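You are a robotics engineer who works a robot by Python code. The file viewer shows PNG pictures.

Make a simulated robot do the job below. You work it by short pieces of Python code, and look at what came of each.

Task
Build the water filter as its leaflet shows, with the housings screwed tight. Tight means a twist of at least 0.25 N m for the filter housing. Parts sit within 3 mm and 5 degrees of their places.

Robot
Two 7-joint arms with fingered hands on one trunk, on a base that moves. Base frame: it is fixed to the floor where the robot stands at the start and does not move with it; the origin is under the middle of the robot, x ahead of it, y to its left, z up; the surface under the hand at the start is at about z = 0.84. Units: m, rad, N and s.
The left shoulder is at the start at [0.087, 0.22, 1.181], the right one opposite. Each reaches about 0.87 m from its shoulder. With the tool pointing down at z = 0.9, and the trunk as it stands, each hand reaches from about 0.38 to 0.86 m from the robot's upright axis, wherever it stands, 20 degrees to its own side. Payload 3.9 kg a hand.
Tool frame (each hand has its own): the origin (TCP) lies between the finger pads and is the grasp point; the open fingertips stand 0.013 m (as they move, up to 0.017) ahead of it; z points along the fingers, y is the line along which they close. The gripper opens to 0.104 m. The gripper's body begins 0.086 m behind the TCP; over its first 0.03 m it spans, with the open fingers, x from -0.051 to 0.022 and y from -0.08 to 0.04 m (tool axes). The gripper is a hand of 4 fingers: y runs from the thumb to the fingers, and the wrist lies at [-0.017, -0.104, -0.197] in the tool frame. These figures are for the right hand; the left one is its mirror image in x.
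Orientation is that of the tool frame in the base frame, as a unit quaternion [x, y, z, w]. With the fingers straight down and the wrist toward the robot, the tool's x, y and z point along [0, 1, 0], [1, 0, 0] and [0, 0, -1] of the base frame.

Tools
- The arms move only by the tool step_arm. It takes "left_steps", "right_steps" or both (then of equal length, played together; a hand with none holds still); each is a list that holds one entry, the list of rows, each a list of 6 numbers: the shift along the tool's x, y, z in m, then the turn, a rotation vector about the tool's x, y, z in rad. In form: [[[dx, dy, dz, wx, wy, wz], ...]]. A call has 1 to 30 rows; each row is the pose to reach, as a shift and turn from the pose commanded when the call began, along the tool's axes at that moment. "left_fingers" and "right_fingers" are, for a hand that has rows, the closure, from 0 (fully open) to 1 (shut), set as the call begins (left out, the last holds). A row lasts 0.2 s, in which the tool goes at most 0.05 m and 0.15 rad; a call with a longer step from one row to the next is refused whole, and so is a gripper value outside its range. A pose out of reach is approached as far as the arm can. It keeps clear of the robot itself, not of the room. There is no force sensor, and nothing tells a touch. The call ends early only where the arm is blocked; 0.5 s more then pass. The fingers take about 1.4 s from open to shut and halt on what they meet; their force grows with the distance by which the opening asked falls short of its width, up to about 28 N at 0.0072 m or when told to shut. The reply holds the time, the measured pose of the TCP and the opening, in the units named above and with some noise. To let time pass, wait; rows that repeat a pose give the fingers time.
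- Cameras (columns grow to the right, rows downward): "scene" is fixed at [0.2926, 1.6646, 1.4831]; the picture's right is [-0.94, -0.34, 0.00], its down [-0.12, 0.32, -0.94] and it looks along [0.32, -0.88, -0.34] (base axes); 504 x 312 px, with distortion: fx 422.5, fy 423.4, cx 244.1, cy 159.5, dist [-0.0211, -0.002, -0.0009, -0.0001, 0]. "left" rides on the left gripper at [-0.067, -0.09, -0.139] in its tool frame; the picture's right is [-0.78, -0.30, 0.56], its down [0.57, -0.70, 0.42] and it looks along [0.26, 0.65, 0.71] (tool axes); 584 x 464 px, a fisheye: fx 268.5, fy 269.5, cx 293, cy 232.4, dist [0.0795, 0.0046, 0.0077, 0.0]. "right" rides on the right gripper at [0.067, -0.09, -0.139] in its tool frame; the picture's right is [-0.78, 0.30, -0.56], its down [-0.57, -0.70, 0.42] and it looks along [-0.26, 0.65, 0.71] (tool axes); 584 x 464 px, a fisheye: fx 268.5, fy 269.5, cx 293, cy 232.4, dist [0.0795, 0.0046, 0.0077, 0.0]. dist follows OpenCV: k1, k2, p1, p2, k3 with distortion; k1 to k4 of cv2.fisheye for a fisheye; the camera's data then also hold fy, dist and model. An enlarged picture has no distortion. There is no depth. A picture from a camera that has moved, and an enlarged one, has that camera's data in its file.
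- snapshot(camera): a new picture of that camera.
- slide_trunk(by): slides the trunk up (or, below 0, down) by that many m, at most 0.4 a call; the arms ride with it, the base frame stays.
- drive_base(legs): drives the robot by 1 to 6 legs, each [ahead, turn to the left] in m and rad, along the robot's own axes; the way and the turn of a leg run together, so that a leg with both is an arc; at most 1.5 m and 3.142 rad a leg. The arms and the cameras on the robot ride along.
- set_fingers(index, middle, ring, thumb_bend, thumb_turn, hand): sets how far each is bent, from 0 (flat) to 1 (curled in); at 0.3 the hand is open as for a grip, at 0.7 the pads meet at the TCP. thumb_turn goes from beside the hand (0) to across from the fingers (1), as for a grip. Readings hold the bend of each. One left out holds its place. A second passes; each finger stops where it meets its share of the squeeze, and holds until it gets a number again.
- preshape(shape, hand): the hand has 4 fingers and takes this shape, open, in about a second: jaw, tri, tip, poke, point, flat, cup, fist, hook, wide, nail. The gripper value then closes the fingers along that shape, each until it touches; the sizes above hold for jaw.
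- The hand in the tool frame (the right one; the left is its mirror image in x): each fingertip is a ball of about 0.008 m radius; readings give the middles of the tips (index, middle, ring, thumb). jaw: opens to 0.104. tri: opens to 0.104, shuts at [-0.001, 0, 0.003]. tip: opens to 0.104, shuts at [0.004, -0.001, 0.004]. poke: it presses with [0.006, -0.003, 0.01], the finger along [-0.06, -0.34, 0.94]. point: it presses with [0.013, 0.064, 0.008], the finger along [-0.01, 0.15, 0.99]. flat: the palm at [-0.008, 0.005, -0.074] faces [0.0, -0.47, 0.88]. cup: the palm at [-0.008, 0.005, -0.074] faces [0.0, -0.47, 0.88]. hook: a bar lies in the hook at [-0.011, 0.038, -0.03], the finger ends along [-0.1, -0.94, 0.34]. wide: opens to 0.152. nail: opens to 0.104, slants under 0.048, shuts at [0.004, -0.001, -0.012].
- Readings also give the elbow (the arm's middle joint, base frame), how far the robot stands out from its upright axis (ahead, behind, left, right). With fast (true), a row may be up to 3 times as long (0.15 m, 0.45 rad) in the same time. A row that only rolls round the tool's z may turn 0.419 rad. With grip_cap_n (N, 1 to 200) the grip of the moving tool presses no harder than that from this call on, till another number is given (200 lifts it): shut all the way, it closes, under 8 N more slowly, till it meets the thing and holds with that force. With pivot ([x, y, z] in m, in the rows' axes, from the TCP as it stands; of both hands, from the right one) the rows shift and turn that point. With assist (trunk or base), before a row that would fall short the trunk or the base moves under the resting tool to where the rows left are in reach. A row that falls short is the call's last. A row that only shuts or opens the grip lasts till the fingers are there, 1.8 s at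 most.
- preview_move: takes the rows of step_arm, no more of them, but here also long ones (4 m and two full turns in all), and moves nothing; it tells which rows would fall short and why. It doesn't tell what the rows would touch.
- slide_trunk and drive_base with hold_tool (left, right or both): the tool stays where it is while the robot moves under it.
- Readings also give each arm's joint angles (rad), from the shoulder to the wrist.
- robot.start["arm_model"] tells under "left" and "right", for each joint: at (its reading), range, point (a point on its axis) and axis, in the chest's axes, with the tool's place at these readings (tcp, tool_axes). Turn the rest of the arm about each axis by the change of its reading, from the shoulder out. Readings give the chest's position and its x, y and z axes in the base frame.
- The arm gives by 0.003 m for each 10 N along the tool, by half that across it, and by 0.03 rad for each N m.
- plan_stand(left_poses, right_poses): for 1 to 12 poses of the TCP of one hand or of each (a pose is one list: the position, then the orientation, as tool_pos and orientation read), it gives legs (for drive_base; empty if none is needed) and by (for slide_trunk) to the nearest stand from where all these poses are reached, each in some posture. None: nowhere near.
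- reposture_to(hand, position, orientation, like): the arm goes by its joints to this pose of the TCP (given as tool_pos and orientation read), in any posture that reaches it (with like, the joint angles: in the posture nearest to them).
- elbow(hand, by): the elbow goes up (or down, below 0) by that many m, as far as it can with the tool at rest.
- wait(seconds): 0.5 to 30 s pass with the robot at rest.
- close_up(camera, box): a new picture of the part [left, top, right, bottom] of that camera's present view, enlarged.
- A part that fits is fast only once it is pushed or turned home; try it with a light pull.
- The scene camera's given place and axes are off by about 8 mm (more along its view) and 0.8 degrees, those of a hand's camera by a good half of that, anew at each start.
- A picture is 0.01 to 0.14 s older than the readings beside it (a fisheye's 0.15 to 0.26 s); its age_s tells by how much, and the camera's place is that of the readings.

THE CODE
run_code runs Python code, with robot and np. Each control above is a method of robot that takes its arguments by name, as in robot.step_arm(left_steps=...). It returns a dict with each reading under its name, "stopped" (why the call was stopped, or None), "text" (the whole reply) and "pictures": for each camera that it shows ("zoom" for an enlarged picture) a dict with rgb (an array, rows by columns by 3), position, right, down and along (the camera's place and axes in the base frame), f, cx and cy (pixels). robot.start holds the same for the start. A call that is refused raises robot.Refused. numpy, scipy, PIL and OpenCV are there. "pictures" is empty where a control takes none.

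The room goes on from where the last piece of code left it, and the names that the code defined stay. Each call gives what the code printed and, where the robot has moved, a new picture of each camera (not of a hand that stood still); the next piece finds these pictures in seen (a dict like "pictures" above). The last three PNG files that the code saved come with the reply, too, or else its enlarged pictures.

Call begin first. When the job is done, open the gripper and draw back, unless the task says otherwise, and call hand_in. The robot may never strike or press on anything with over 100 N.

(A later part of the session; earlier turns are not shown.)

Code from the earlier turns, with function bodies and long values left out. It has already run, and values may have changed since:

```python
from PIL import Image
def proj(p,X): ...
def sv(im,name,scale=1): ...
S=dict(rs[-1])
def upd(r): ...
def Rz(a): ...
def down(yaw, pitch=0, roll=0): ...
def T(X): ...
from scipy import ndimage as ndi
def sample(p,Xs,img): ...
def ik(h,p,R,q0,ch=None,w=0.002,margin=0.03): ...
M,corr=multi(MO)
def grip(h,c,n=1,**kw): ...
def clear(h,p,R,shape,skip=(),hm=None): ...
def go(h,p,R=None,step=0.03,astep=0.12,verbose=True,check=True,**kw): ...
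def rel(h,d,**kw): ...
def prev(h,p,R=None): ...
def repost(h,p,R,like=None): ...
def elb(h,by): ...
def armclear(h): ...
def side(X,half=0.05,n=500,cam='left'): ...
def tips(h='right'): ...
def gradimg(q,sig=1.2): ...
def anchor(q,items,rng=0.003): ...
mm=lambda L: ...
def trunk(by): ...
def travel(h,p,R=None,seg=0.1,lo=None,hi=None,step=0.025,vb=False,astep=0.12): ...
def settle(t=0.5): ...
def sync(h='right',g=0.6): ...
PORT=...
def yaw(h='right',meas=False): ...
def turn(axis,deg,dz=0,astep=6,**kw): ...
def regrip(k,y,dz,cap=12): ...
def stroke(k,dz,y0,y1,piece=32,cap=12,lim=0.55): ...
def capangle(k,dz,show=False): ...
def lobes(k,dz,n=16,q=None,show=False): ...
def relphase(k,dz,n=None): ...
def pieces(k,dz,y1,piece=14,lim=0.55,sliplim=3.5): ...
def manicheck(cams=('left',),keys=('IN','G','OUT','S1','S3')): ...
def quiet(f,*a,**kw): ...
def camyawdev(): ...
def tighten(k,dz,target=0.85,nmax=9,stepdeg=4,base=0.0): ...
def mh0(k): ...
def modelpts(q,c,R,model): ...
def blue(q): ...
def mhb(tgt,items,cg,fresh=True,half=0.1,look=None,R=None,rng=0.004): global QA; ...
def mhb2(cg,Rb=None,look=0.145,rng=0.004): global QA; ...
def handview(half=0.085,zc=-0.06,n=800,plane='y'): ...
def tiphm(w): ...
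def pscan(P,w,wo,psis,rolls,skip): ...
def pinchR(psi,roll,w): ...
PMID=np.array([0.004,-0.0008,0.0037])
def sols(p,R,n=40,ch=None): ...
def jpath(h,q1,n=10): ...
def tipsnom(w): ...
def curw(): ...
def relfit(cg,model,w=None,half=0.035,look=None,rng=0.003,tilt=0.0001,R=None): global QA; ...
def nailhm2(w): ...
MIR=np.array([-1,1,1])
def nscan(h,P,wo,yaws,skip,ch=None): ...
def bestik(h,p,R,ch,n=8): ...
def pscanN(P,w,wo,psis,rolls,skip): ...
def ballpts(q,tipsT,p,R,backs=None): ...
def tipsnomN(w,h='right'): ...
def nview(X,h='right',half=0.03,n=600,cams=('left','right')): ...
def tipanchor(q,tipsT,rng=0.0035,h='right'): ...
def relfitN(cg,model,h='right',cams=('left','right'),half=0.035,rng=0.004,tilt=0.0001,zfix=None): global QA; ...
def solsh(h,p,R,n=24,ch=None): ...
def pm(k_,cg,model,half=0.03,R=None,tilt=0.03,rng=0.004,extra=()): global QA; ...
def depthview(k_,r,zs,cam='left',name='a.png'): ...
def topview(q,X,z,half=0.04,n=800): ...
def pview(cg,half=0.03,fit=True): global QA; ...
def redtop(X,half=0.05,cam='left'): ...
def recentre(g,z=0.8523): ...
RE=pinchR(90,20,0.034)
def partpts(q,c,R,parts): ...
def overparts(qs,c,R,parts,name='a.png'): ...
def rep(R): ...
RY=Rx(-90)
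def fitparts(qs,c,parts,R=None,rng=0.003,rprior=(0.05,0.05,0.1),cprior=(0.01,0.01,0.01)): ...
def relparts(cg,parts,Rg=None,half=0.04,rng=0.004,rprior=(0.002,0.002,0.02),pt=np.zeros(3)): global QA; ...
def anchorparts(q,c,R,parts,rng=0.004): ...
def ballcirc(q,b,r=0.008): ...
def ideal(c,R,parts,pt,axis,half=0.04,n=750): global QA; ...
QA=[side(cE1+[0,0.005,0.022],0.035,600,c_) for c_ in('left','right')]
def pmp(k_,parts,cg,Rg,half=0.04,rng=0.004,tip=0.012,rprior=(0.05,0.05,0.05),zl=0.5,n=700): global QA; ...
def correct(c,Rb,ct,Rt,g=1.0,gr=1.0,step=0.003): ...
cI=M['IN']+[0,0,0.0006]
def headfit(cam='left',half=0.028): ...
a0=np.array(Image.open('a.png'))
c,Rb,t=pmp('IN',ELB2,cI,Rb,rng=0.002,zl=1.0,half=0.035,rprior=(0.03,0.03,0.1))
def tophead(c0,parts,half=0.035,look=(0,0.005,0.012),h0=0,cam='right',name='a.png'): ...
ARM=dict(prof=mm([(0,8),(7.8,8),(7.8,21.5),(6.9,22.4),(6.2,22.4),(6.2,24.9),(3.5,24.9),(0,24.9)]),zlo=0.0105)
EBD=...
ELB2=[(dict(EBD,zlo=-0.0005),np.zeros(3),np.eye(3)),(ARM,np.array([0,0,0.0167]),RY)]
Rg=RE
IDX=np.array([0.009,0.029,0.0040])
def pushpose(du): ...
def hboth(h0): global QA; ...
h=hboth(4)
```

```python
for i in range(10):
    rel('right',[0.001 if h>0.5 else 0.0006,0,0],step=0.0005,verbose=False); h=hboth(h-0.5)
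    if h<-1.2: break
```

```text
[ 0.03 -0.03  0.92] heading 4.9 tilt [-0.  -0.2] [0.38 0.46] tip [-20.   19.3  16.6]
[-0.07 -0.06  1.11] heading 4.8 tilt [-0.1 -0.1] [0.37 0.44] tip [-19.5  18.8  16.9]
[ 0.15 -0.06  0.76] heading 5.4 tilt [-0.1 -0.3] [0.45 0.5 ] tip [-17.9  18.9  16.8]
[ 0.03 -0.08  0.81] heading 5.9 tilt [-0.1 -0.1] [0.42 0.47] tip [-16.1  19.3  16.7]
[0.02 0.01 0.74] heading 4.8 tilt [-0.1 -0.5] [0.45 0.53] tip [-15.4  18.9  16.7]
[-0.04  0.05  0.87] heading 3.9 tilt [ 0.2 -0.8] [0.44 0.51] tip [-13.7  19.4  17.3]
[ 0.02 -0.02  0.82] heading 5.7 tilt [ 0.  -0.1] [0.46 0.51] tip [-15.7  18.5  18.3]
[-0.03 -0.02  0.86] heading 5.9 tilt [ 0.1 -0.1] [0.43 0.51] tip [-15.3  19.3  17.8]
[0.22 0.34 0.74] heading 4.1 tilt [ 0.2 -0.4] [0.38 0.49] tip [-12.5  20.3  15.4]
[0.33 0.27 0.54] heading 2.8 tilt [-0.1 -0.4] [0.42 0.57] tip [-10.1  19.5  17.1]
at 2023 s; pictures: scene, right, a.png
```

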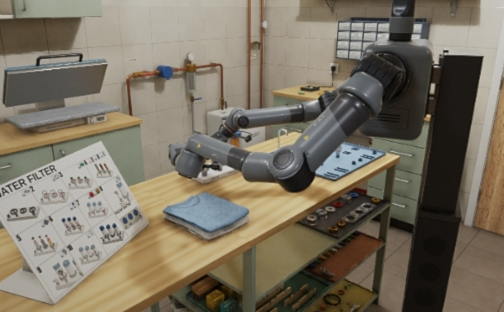

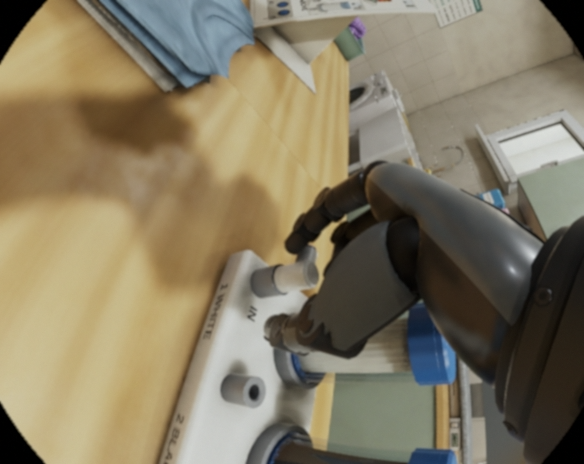

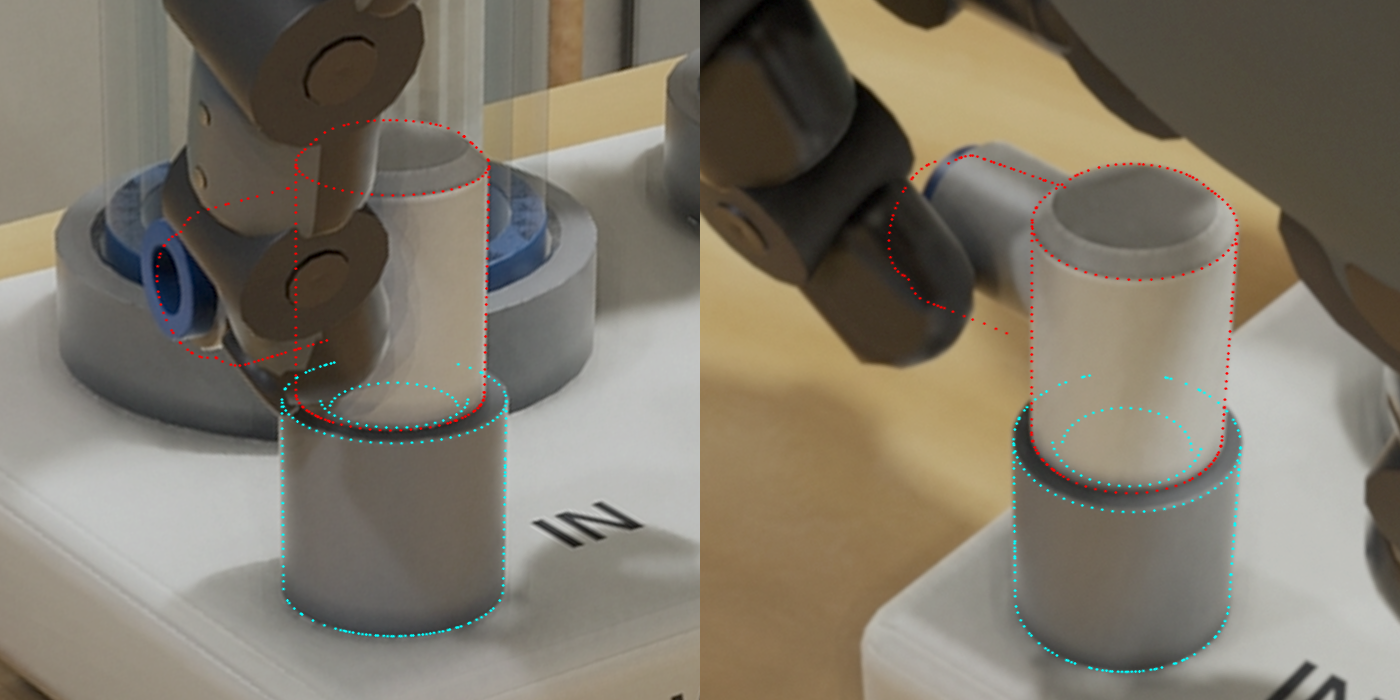

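```python
rel('right',[-0.012,0,0],step=0.003,verbose=False); rel('right',[0,0,0.05],step=0.01,verbose=False)
def headscan(c0,parts,cams,lo=-35,hi=25,half=0.035,look=(0,0.005,0.012),show=True,sub=None):
    global QA
    settle(); QA=[anchorparts(side(c0+np.array(look),half,800,c_),c0,np.eye(3),parts[:1] if sub is None else sub,0.004) for c_ in cams]; hs=np.arange(lo,hi,1.0); sc=np.zeros(len(hs))
    for q in QA:
        gx,gy=gradimg(q)
        for i,h_ in enumerate(hs):
            if i%5==0: Pb,N=partpts(q,c0,Rz(h_+2),parts[1:])
            Pw=Pb@Rz(h_).T+c0; g=sample(q,Pw,gx)*N[:,:1]+sample(q,Pw,gy)*N[:,1:]; sc[i]+=np.sqrt(np.linalg.norm(g,axis=1)).mean()
    h0=hs[np.argmax(ndi.gaussian_filter1d(sc,1))]
    c,Rb,inl=fitparts(QA,c0,parts,Rz(h0),0.0007,(0.01,0.01,0.1),(0.001,0.001,0.001))
    if show: overparts(QA,c,Rb,parts)
    print('scan',h0,rep(Rb),((c-c0)*1000).round(2),inl); return np.degrees(np.arctan2(Rb[1,0],Rb[0,0]))
h=headscan(cI,ELB2,('left','right'))
```

```text
Traceback (most recent call last):
  File "code231", line 14, in <module>
    h=headscan(cI,ELB2,('left','right'))
  File "code231", line 9, in headscan
    Pw=Pb@Rz(h_).T+c0; g=sample(q,Pw,gx)*N[:,:1]+sample(q,Pw,gy)*N[:,1:]; sc[i]+=np.sqrt(np.linalg.norm(g,axis=1)).mean()
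                         ~~~~~~^^^^^^^^^
  File "code17", line 4, in sample
    uv=proj(p,Xs.reshape(-1,3)); H,Wd=img.shape
                                 ^^^^
ValueError: too many values to unpack (expected 2)
at 2026 s; pictures: scene, right, 4721_zoom.png, 4723_zoom.png
```

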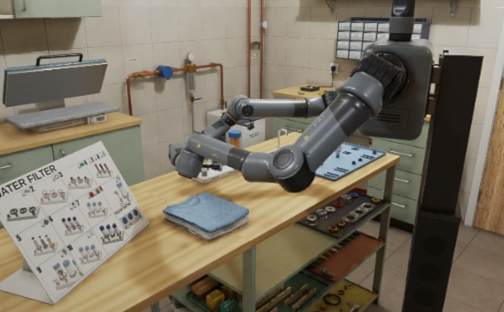

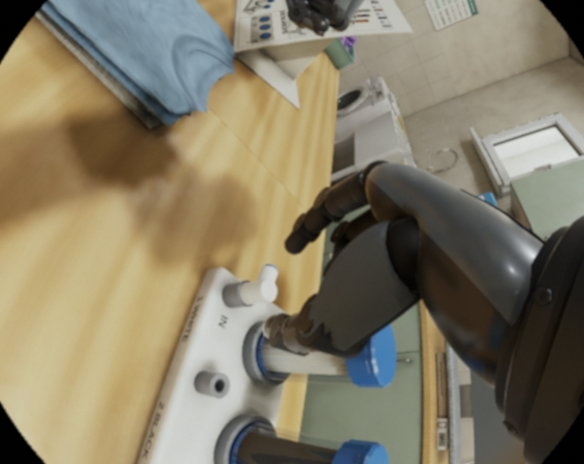

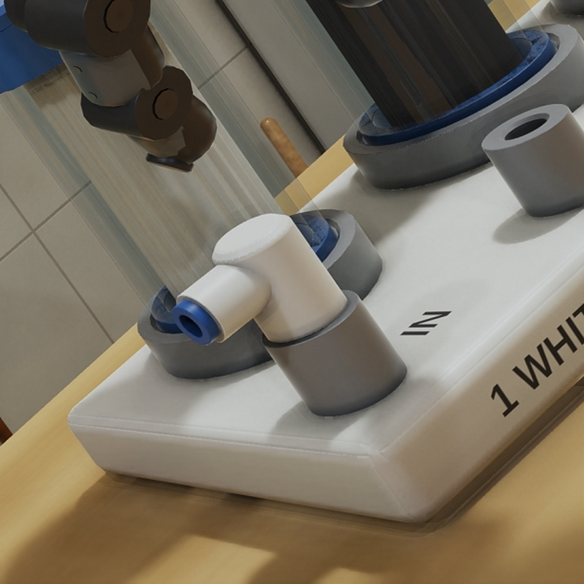

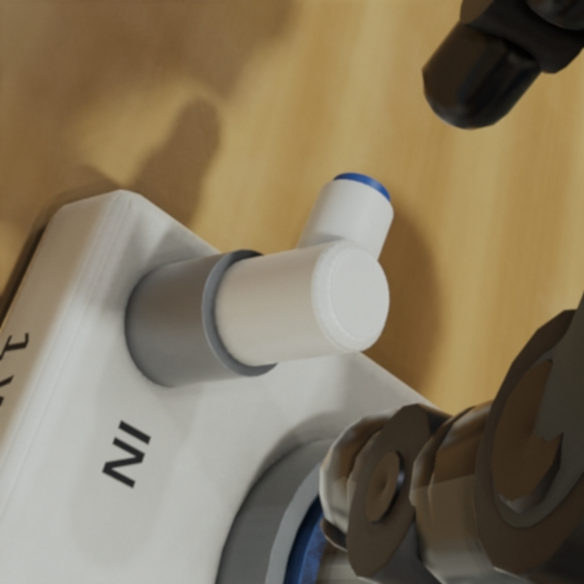

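```python
def s3(q,Pw,img):
    uv=proj(q,Pw); return np.stack([ndi.map_coordinates(img[...,j],[uv[:,1],uv[:,0]],order=1,mode='nearest') for j in range(img.shape[2])],1)
def headscan(c0,parts,cams,lo=-35,hi=25,half=0.035,look=(0,0.005,0.012),show=True,sub=None,fresh=True):
    global QA
    if fresh: settle(); QA=[anchorparts(side(c0+np.array(look),half,800,c_),c0,np.eye(3),parts[:1] if sub is None else sub,0.004) for c_ in cams]
    hs=np.arange(lo,hi,1.0); sc=np.zeros(len(hs))
    for q in QA:
        gx,gy=gradimg(q)
        for i,h_ in enumerate(hs):
            if i%5==0: Pb,N=partpts(q,c0,Rz(h_+2),parts[1:])
            Pw=Pb@Rz(h_).T+c0; g=s3(q,Pw,gx)*N[:,:1]+s3(q,Pw,gy)*N[:,1:]; sc[i]+=np.sqrt(np.linalg.norm(g,axis=1)).mean()
    h0=hs[np.argmax(ndi.gaussian_filter1d(sc,1))]
    c,Rb,inl=fitparts(QA,c0,parts,Rz(h0),0.0007,(0.01,0.01,0.1),(0.001,0.001,0.001))
    if show: overparts(QA,c,Rb,parts)
    print('scan',h0,rep(Rb),((c-c0)*1000).round(2),inl); return np.degrees(np.arctan2(Rb[1,0],Rb[0,0]))
h=headscan(cI,ELB2,('left','right'),fresh=False)
```

```text
scan -9.0 heading -9.4 tilt [ 0.1 -0. ] [-0.06  0.01  0.03] [0.53 0.5 ]
at 2026 s; pictures: a.png
```

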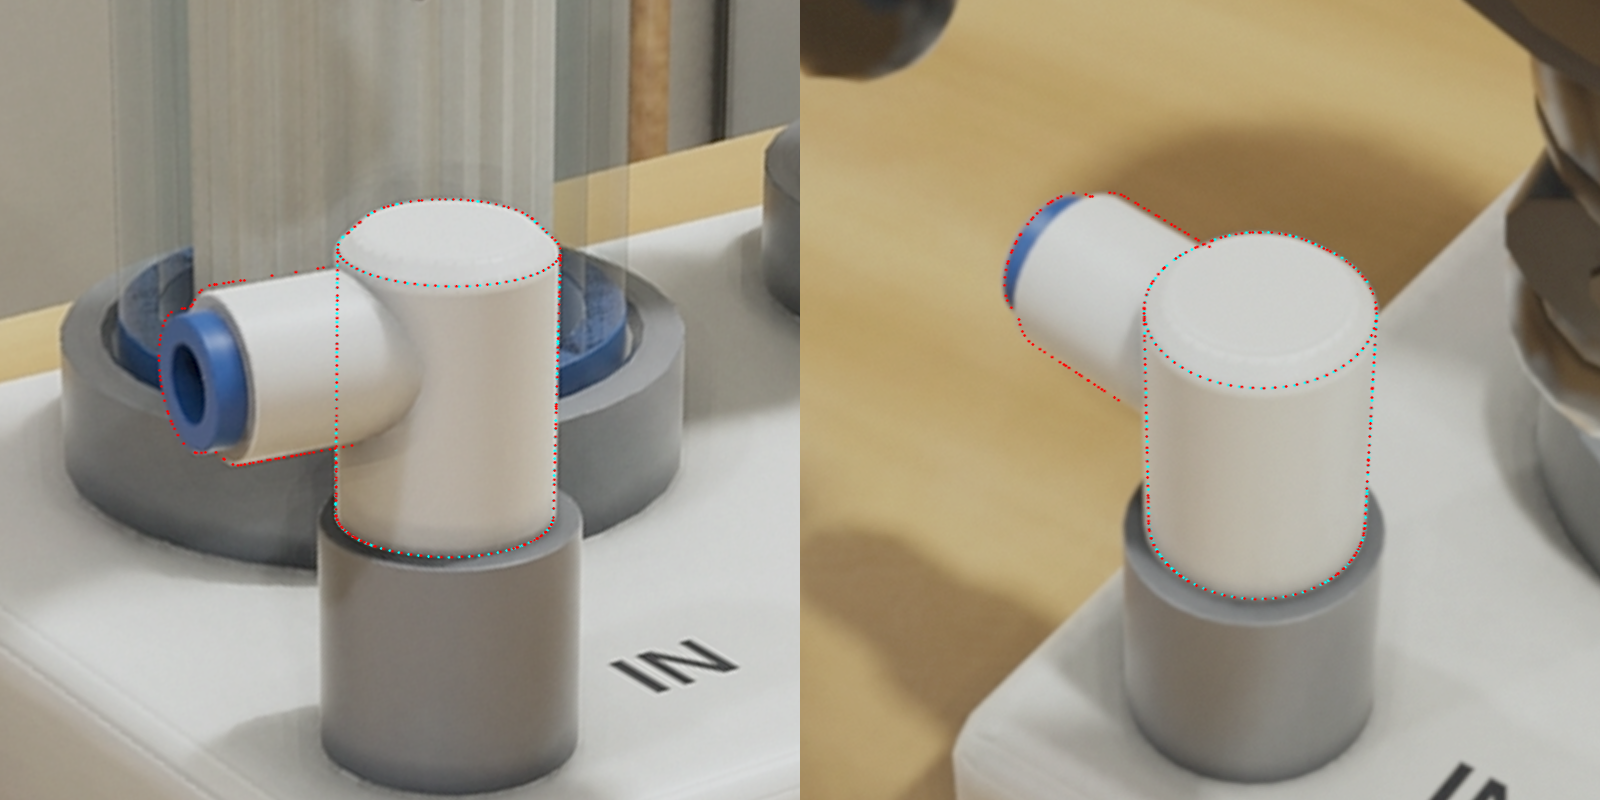

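```python
go('right',[0.70,0.58,1.0],step=0.02,verbose=False); travel('right',[0.66,0.36,1.10],down(70,20),lo=45,hi=75)
travel('right',[0.68,0.30,1.15],down(70,40),lo=55,hi=85)
print(S['left_joint angles'])
go('left',[0.60,0.78,1.10],down(-20,30),verbose=False)
pp=np.array([0.60,0.66,1.15]); RR=down(15)
ql,e_,el_=ik('left',pp,RR,np.array([1.3,0.77,-1.23,2.03,0.82,-1.47,1.43])); J=jpath('left',ql); print(J.min(0),J.max(0))
assert J[:,2].min()>1.03 and e_<0.002
repost('left',pp,RR,ql)
trunk(1.16-S['chest position'][2]); print(T(S['left_elbow']),T(S['right_elbow']),armclear('right'),armclear('left'))
upd(robot.preshape(shape='tip',hand='left')); grip('left',0.62,3,grip_cap_n=4); print(S['left_finger_gap'],S['left_fingertips'])
RL=down(28); PML=PMID*MIR
pm_=cI+[0,0.019,0.0167]; pl=pm_-RL@PML
print(prev('left',pl+[0,0,0.03],RL),clear('left',pl,RL,None,('IN','elbow'),tiphm(0.04)))
```

```text
right cmd [0.66 0.36 1.1 ] dev [-0.4 -0.4  0.2] [-0.04 -0.07 -0.01] q [-0.1  1.   0.2  2.1  1.6 -1.1 -0.6] elbow z 1.1767 gap 0.0461
right cmd [0.68 0.3  1.15] dev [-2.6 -1.6 -1.2] [ 0.07 -0.1  -0.15] q [-0.1  0.8  0.5  1.9  1.9 -1.2 -0.9] elbow z 1.1417 gap 0.0461
[0.48, 0.658, -0.478, 1.415, 1.868, -0.445, -1.114]
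[0.6    0.6544 1.1025] [0.6071 0.7793 1.15  ]
ik [ 1.27  0.84 -1.22  2.04  0.83 -1.44  1.41] 0.0 [0.2684 0.9163 1.3163]
(array([0.6883, 0.3972, 0.6   ]), array([ 0.1032, -0.0498, -0.0985])) [1.237, 0.817, -1.18, 2.035, 0.81, -1.461, 1.381]
left (array([ 1.0711,  0.0184, -0.1   ]), array([ 0.1032, -0.0498, -0.0985]))
right (array([-1.0128, -1.4966,  0.4   ]), array([-0.188 , -0.003 , -0.1047]))
chest 1.3309 1.1605
[0.2705 0.9149 1.1378] [0.2835 0.071  0.9714] (0.0918, 'faucet') (0.3145, 'S1')
0.0401 [[-0.0088, 0.0259, 0.004], [0.0106, -0.0038, -0.0461], [0.0298, -0.0072, -0.0536], [0.0005, -0.0294, 0.0028]]
every row is in reach
left fingertips at the last pose, as now bent (base frame): [[1.003, 0.274, 0.936], [0.972, 0.292, 0.986], [0.968, 0.311, 0.994], [0.948, 0.279, 0.937]] (0.029, 'S1')
at 2042 s; pictures: scene, right, left
```

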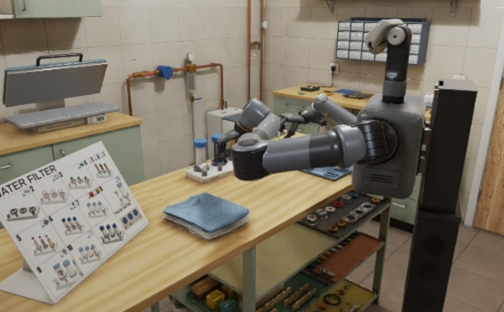

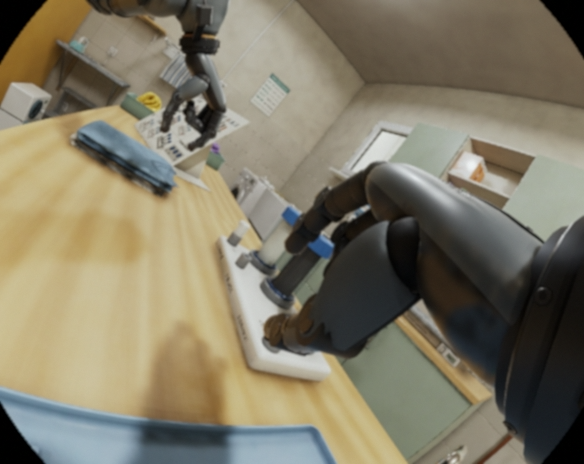

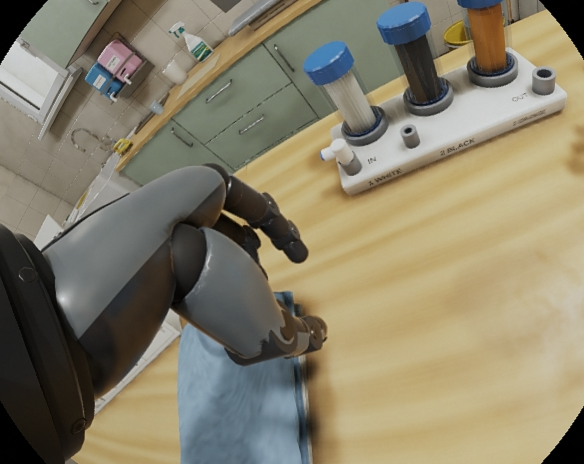

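```python
elb('right',0.07)
IDL=np.array([-0.009,0.026,0.0038])
def lpush(du): return cI+[du,0.019,0.0167+0.001]-RL@IDL
print([clear('left',lpush(d),RL,None,('IN','elbow'),tiphm(0.04)) for d in(0.026,0.015)])
travel('left',np.r_[0.72,0.65,0.96],RL,lo=50,hi=100); go('left',lpush(0.026)+[0,0,0.04],RL,step=0.012); sync('left')
go('right',[0.68,0.38,0.96],down(72,42),step=0.015)
go('left',lpush(0.025),RL,step=0.005)
h=headscan(cI,ELB2,('left','right'),lo=-20,hi=10); print(((tips('left')[0]-cI)*1000).round(1))
```

```text
elbow [0.2827 0.0224 1.0386] [-0.222, 1.115, 0.384, 1.859, 2.26, -0.956, -1.072] (array([-1.1883, -0.5915,  0.6   ]), array([-0.1891,  0.0362, -0.2046]))
[(0.0217, 'S1'), (0.0275, 'S1')]
left cmd [0.72 0.65 0.96] dev [ 0.6  0.2 -0.5] [ 0.44  0.21 -0.2 ] q [ 1.4  0.4 -1.2  1.4  0.8 -1.4  1.4] elbow z 1.1336 gap 0.0402
left cmd [0.7836 0.6393 0.9511] dev mm [ 0.5  0.2 -1.1] deg [ 0.   0.  -0.2] elbow z 1.1409
right cmd [0.68 0.38 0.96] dev mm [-0.6 -1.   0.4] deg [ 0.2  -0.03  0.1 ] elbow z 1.0256
left cmd [0.7826 0.6393 0.9111] dev mm [-0.4 -0.6  1.6] deg [ 0.    0.   -0.04] elbow z 1.1238
scan -9.0 heading -8.8 tilt [-0.3 -0.5] [ 0.   -0.01  0.07] [0.59 0.41]
[24.4 18.2 19.2]
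at 2051 s; pictures: scene, right, left, a.png
```

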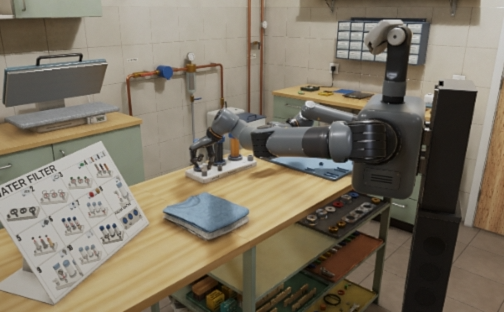

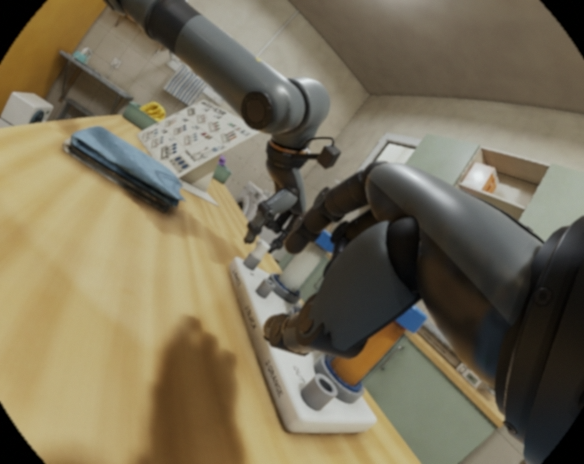

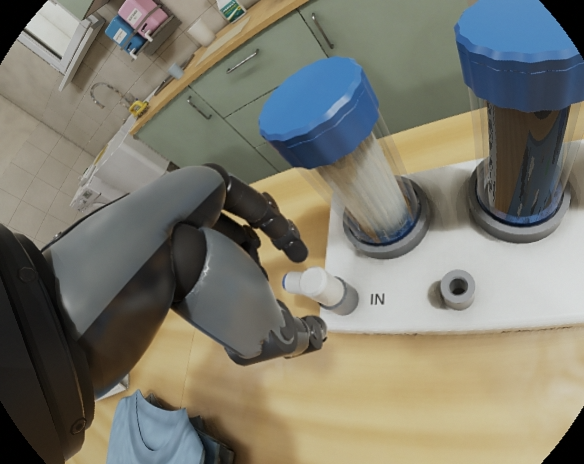

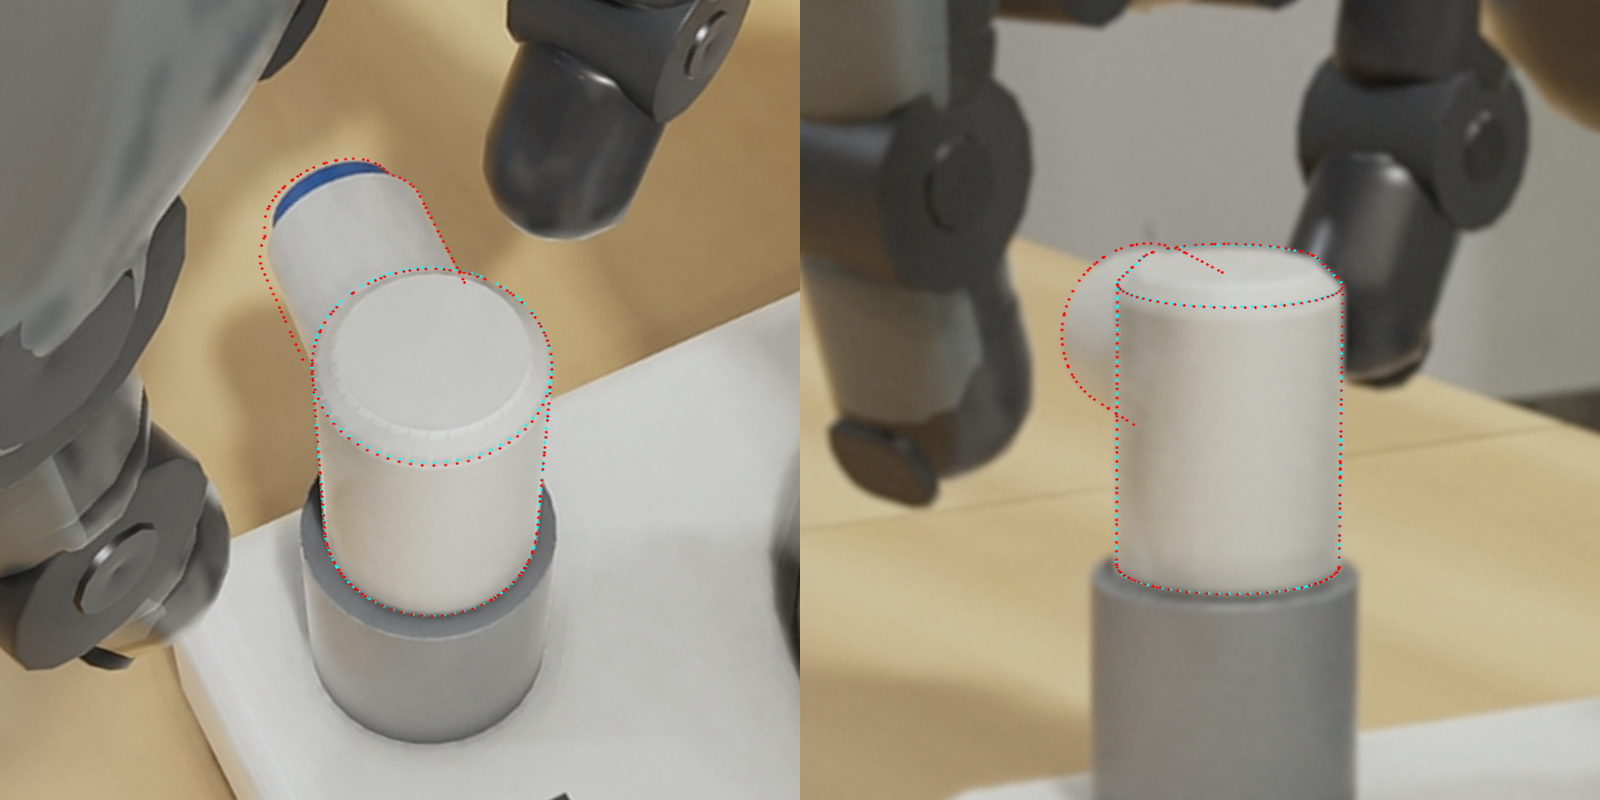

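```python
import inspect
print(headscan(cI,ELB2,('left','right'),lo=-20,hi=10))
print(tips('left'))
```

```text
scan -10.0 heading -9.0 tilt [-0.2 -0.6] [0.02 0.07 0.02] [0.59 0.39]
-8.981065033736922
[[0.8092 0.6428 0.9088]
 [0.7738 0.6462 0.9589]
 [0.7618 0.6616 0.9663]
 [0.7559 0.6253 0.91  ]]
at 2052 s; pictures: scene, a.png
```

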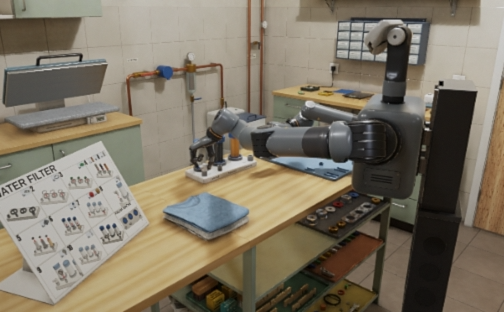

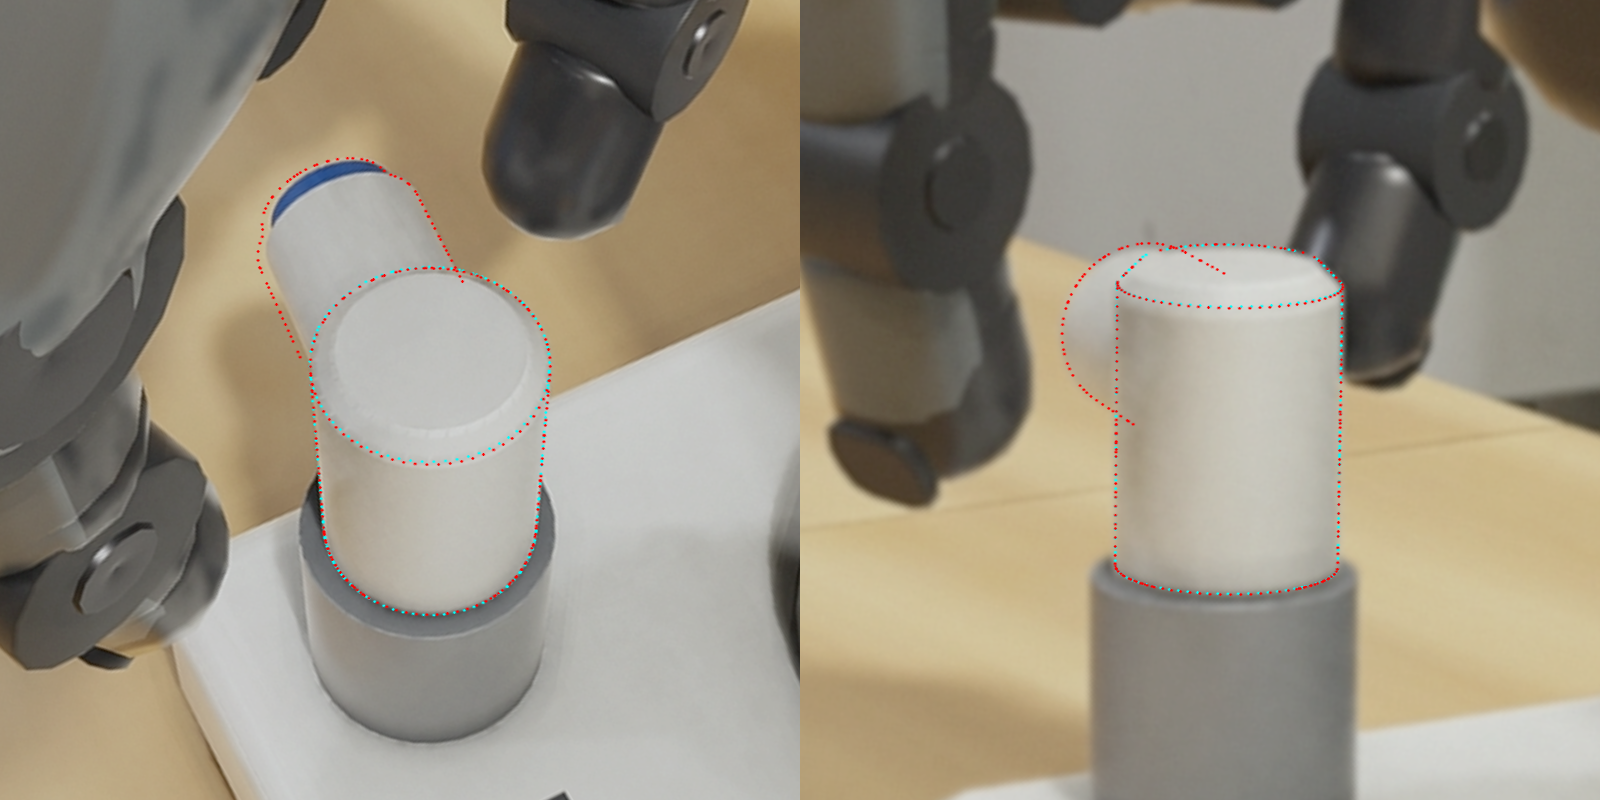

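```python
rel('left',[-0.0025,0,-0.0015],step=0.001)
rel('left',[-0.0012,0,0],step=0.0006)
print(((tips('left')[0]-cI)*1000).round(1))
print(headscan(cI,ELB2,('left','right'),lo=-20,hi=10))
```

```text
left cmd [0.7801 0.6393 0.9096] dev mm [-0.1  0.4  1.7] deg [-0.04 -0.11 -0.2 ] elbow z 1.1203
left cmd [0.7789 0.6393 0.9096] dev mm [ 0.1 -0.6  1.2] deg [-0.04 -0.11 -0.04] elbow z 1.1212
[21.2 18.5 17.2]
scan -9.0 heading -8.8 tilt [-0.1 -0.1] [-0.   -0.01  0.02] [0.51 0.41]
-8.813942433151674
at 2054 s; pictures: scene, left, a.png
```

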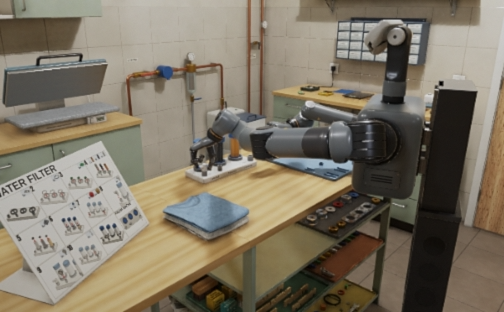

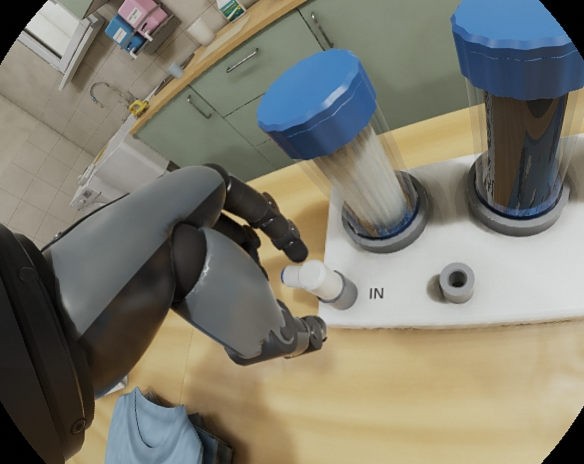

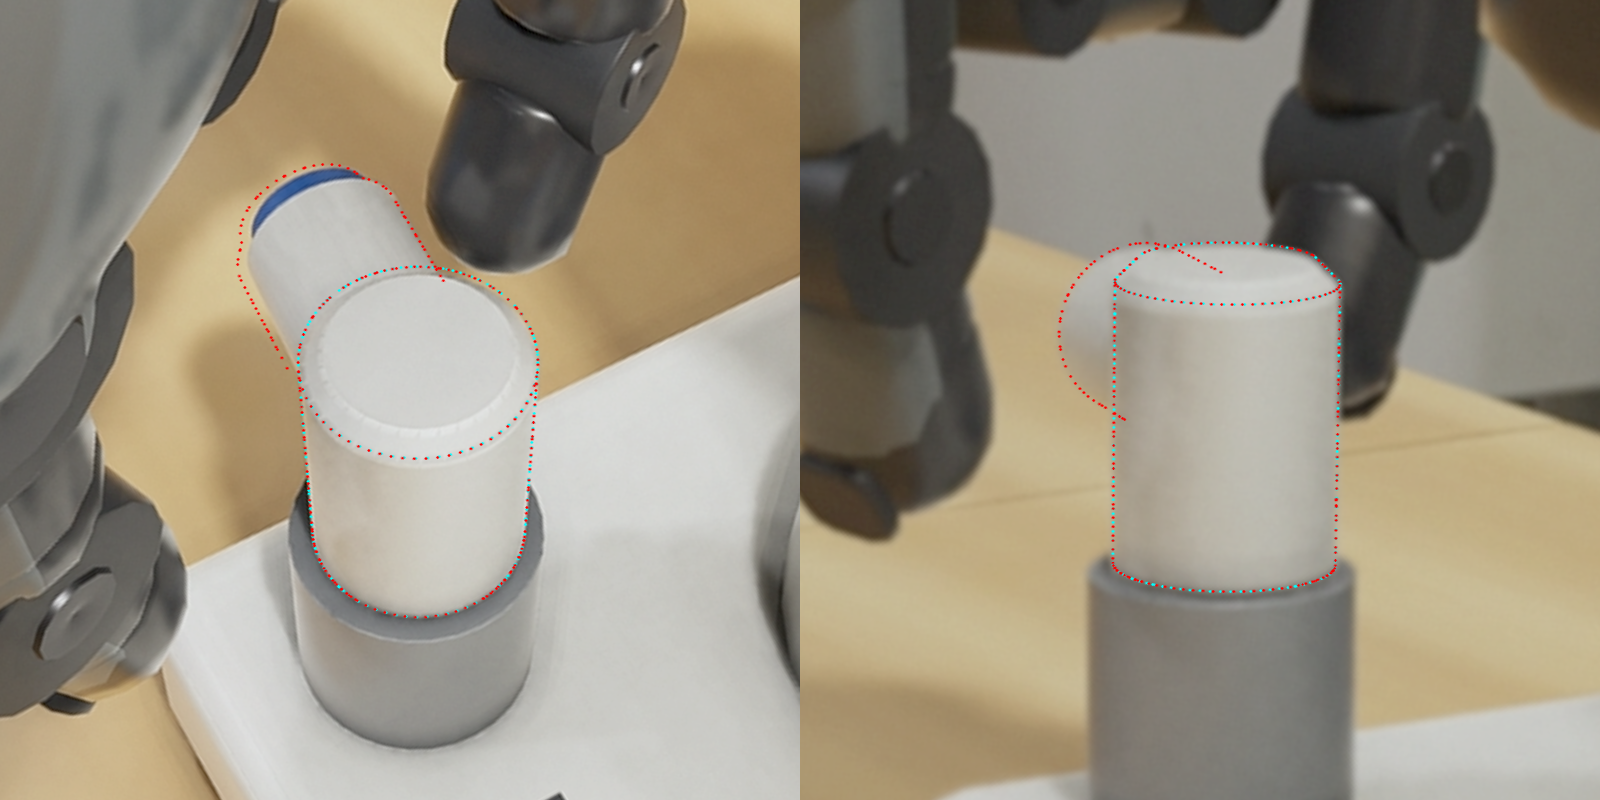

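```python
for i in range(5):
    rel('left',[-0.0008,0,0],step=0.0004,verbose=False)
    h_=headscan(cI,ELB2,('left','right'),lo=-20,hi=10)
    print(i,((tips('left')[0]-cI)*1000).round(1),h_)
    if h_>-5.5: break
```

```text
scan -12.0 heading -12.1 tilt [0.1 0.1] [-0.    0.01 -0.02] [0.56 0.39]
0 [19.4 18.3 17.2] -12.051322990124035
scan -9.0 heading -8.6 tilt [0.2 0.5] [ 0.    0.   -0.07] [0.46 0.43]
1 [18.4 18.9 16.1] -8.56064978408104
scan -7.0 heading -7.4 tilt [0.2 0.4] [ 0.   -0.   -0.06] [0.47 0.43]
2 [17.6 19.3 16.5] -7.36936158028345
scan -8.0 heading -7.7 tilt [0.1 0.2] [-0.   -0.   -0.02] [0.48 0.4 ]
3 [17.7 19.1 16.5] -7.657472545179665
scan -7.0 heading -6.0 tilt [-0.2 -0.3] [0.01 0.01 0.04] [0.59 0.44]
4 [16.1 17.9 16.8] -6.040652164733164
at 2059 s; pictures: scene, left, a.png
```

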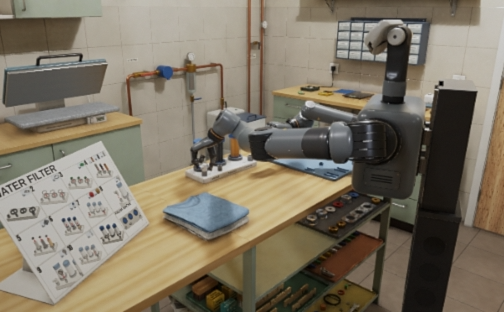

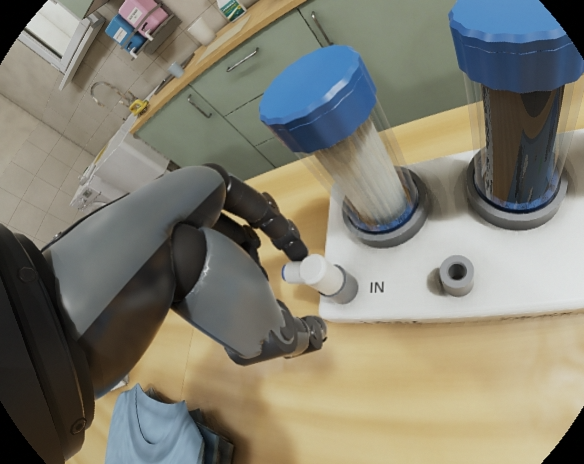

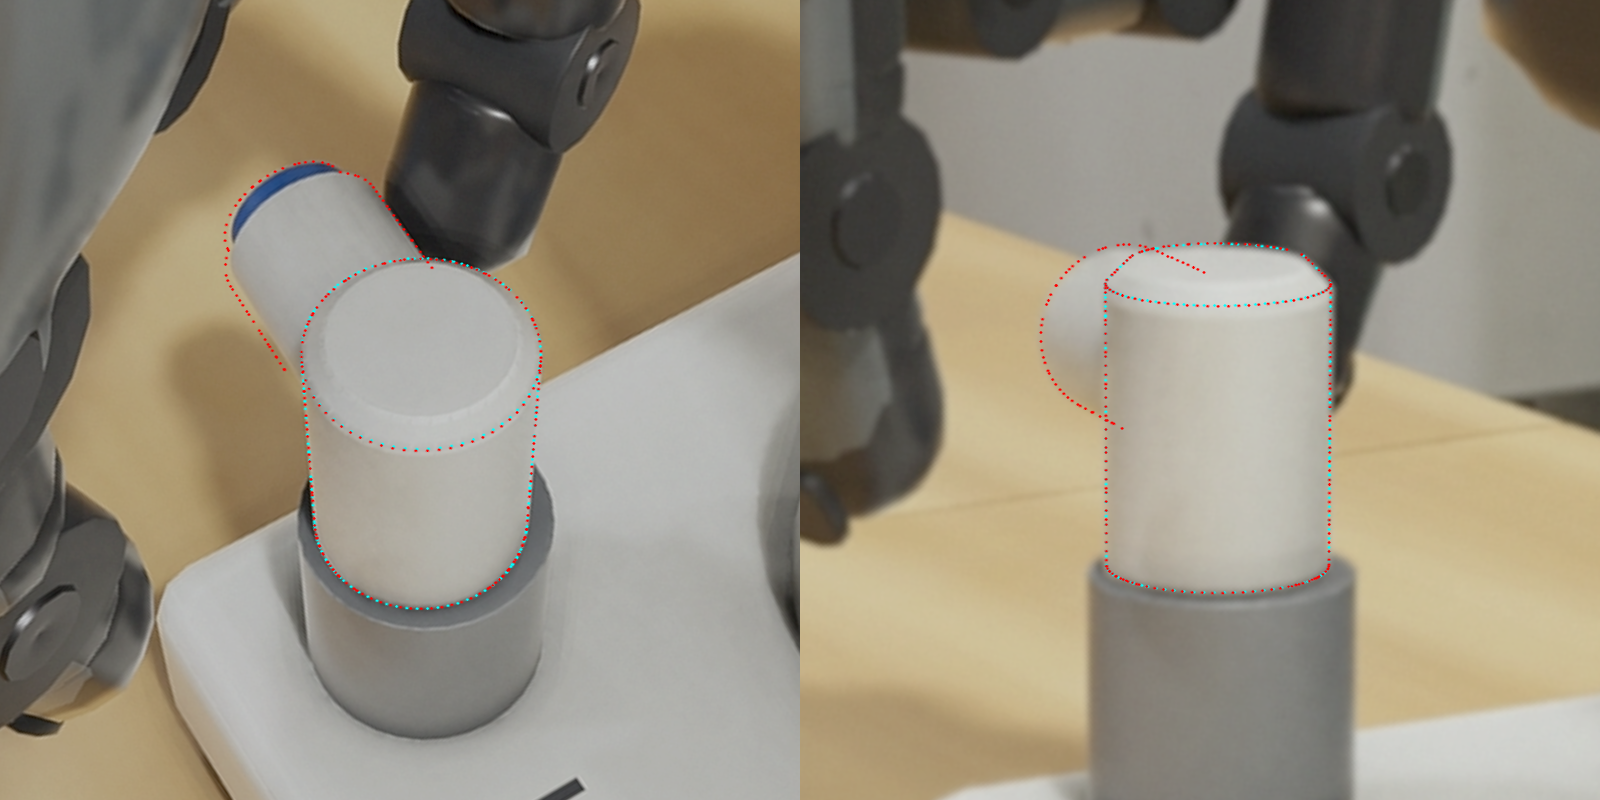

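```python
for i in range(4):
    rel('left',[-0.0005,0,0],step=0.00025,verbose=False)
    h_=headscan(cI,ELB2,('left','right'),lo=-20,hi=10)
    print(i,((tips('left')[0]-cI)*1000).round(1),h_)
    if h_>-3.3: break
```

```text
scan -5.0 heading -4.5 tilt [-0.3 -0.6] [-0.03 -0.04  0.02] [0.56 0.37]
0 [16.6 19.2 16.9] -4.475329770679203
scan -3.0 heading -2.1 tilt [-0.1 -0.2] [ 0.   -0.02  0.02] [0.63 0.49]
1 [14.8 19.3 15.8] -2.1335142333771553
at 2062 s; pictures: scene, a.png
```

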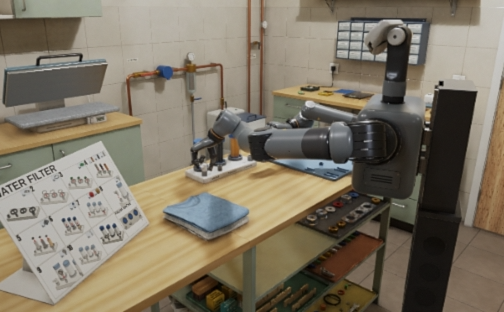

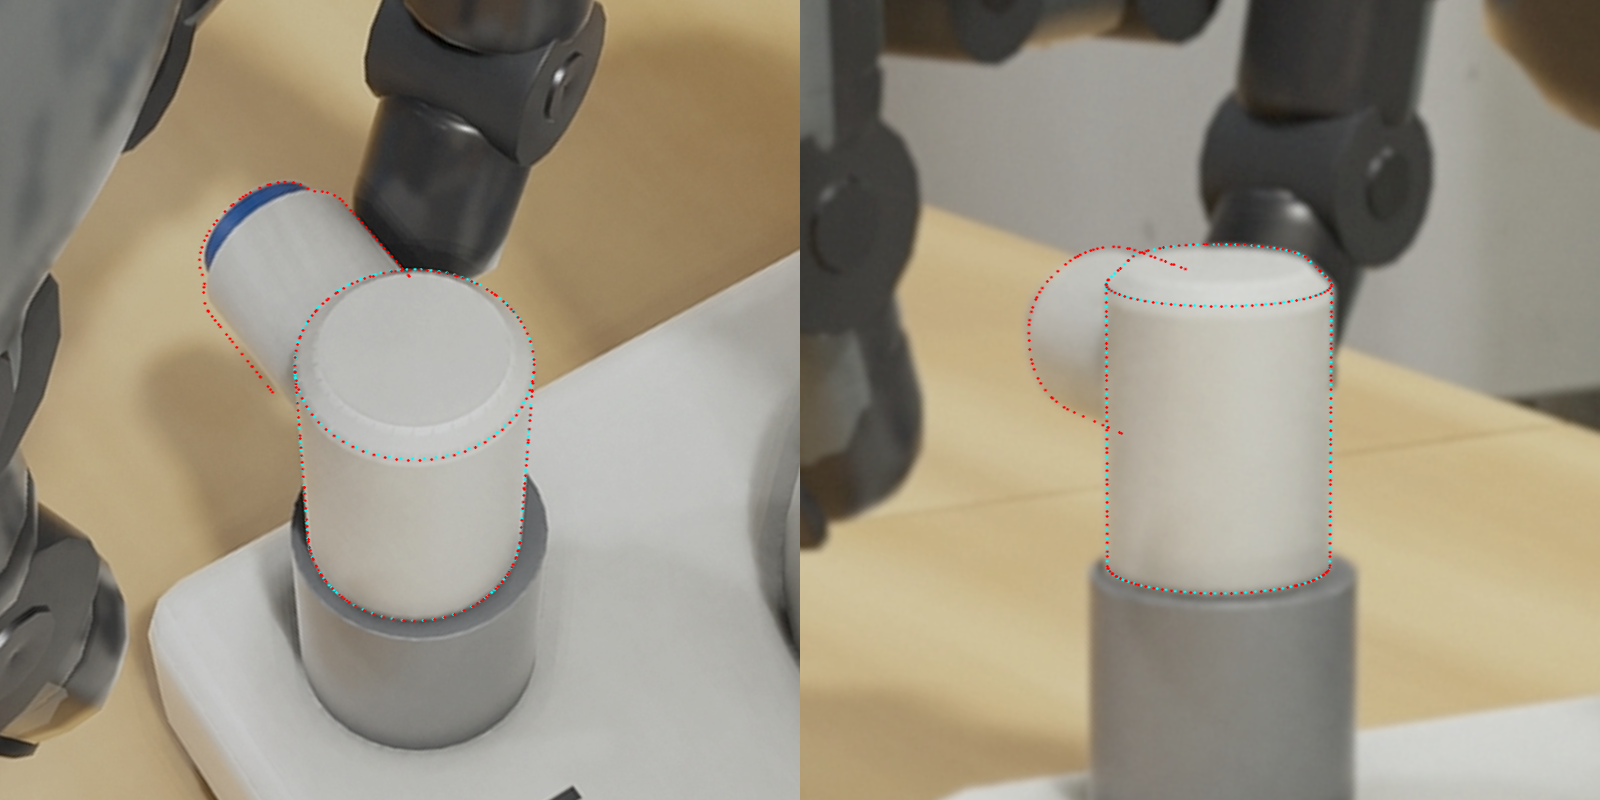

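```python
rel('left',[0.004,0,0],step=0.001,verbose=False)
rel('left',[0.003,0,0],step=0.002,verbose=False)
print(headscan(cI,ELB2,('left','right'),lo=-20,hi=10))
rel('left',[0,0,0.035],step=0.006)
print(headscan(cI,ELB2,('left','right'),lo=-20,hi=10))
print(((tips('left')-cI)*1000).round(1))
```

```text
scan -3.0 heading -2.2 tilt [-0.1 -0.5] [-0.   -0.01  0.01] [0.6  0.36]
-2.216695667665024
left cmd [0.7809 0.6393 0.9446] dev mm [-1.1  0.2  0.4] deg [-0.04 -0.11 -0.04] elbow z 1.1359
scan -3.0 heading -2.2 tilt [-0.4 -0.6] [-0.01 -0.03  0.03] [0.66 0.28]
-2.204077395038117
[[ 22.1  19.1  51.2]
 [-13.3  22.4 101.3]
 [-25.2  37.8 108.7]
 [-31.1   1.5  52.4]]
at 2066 s; pictures: scene, left, a.png
```

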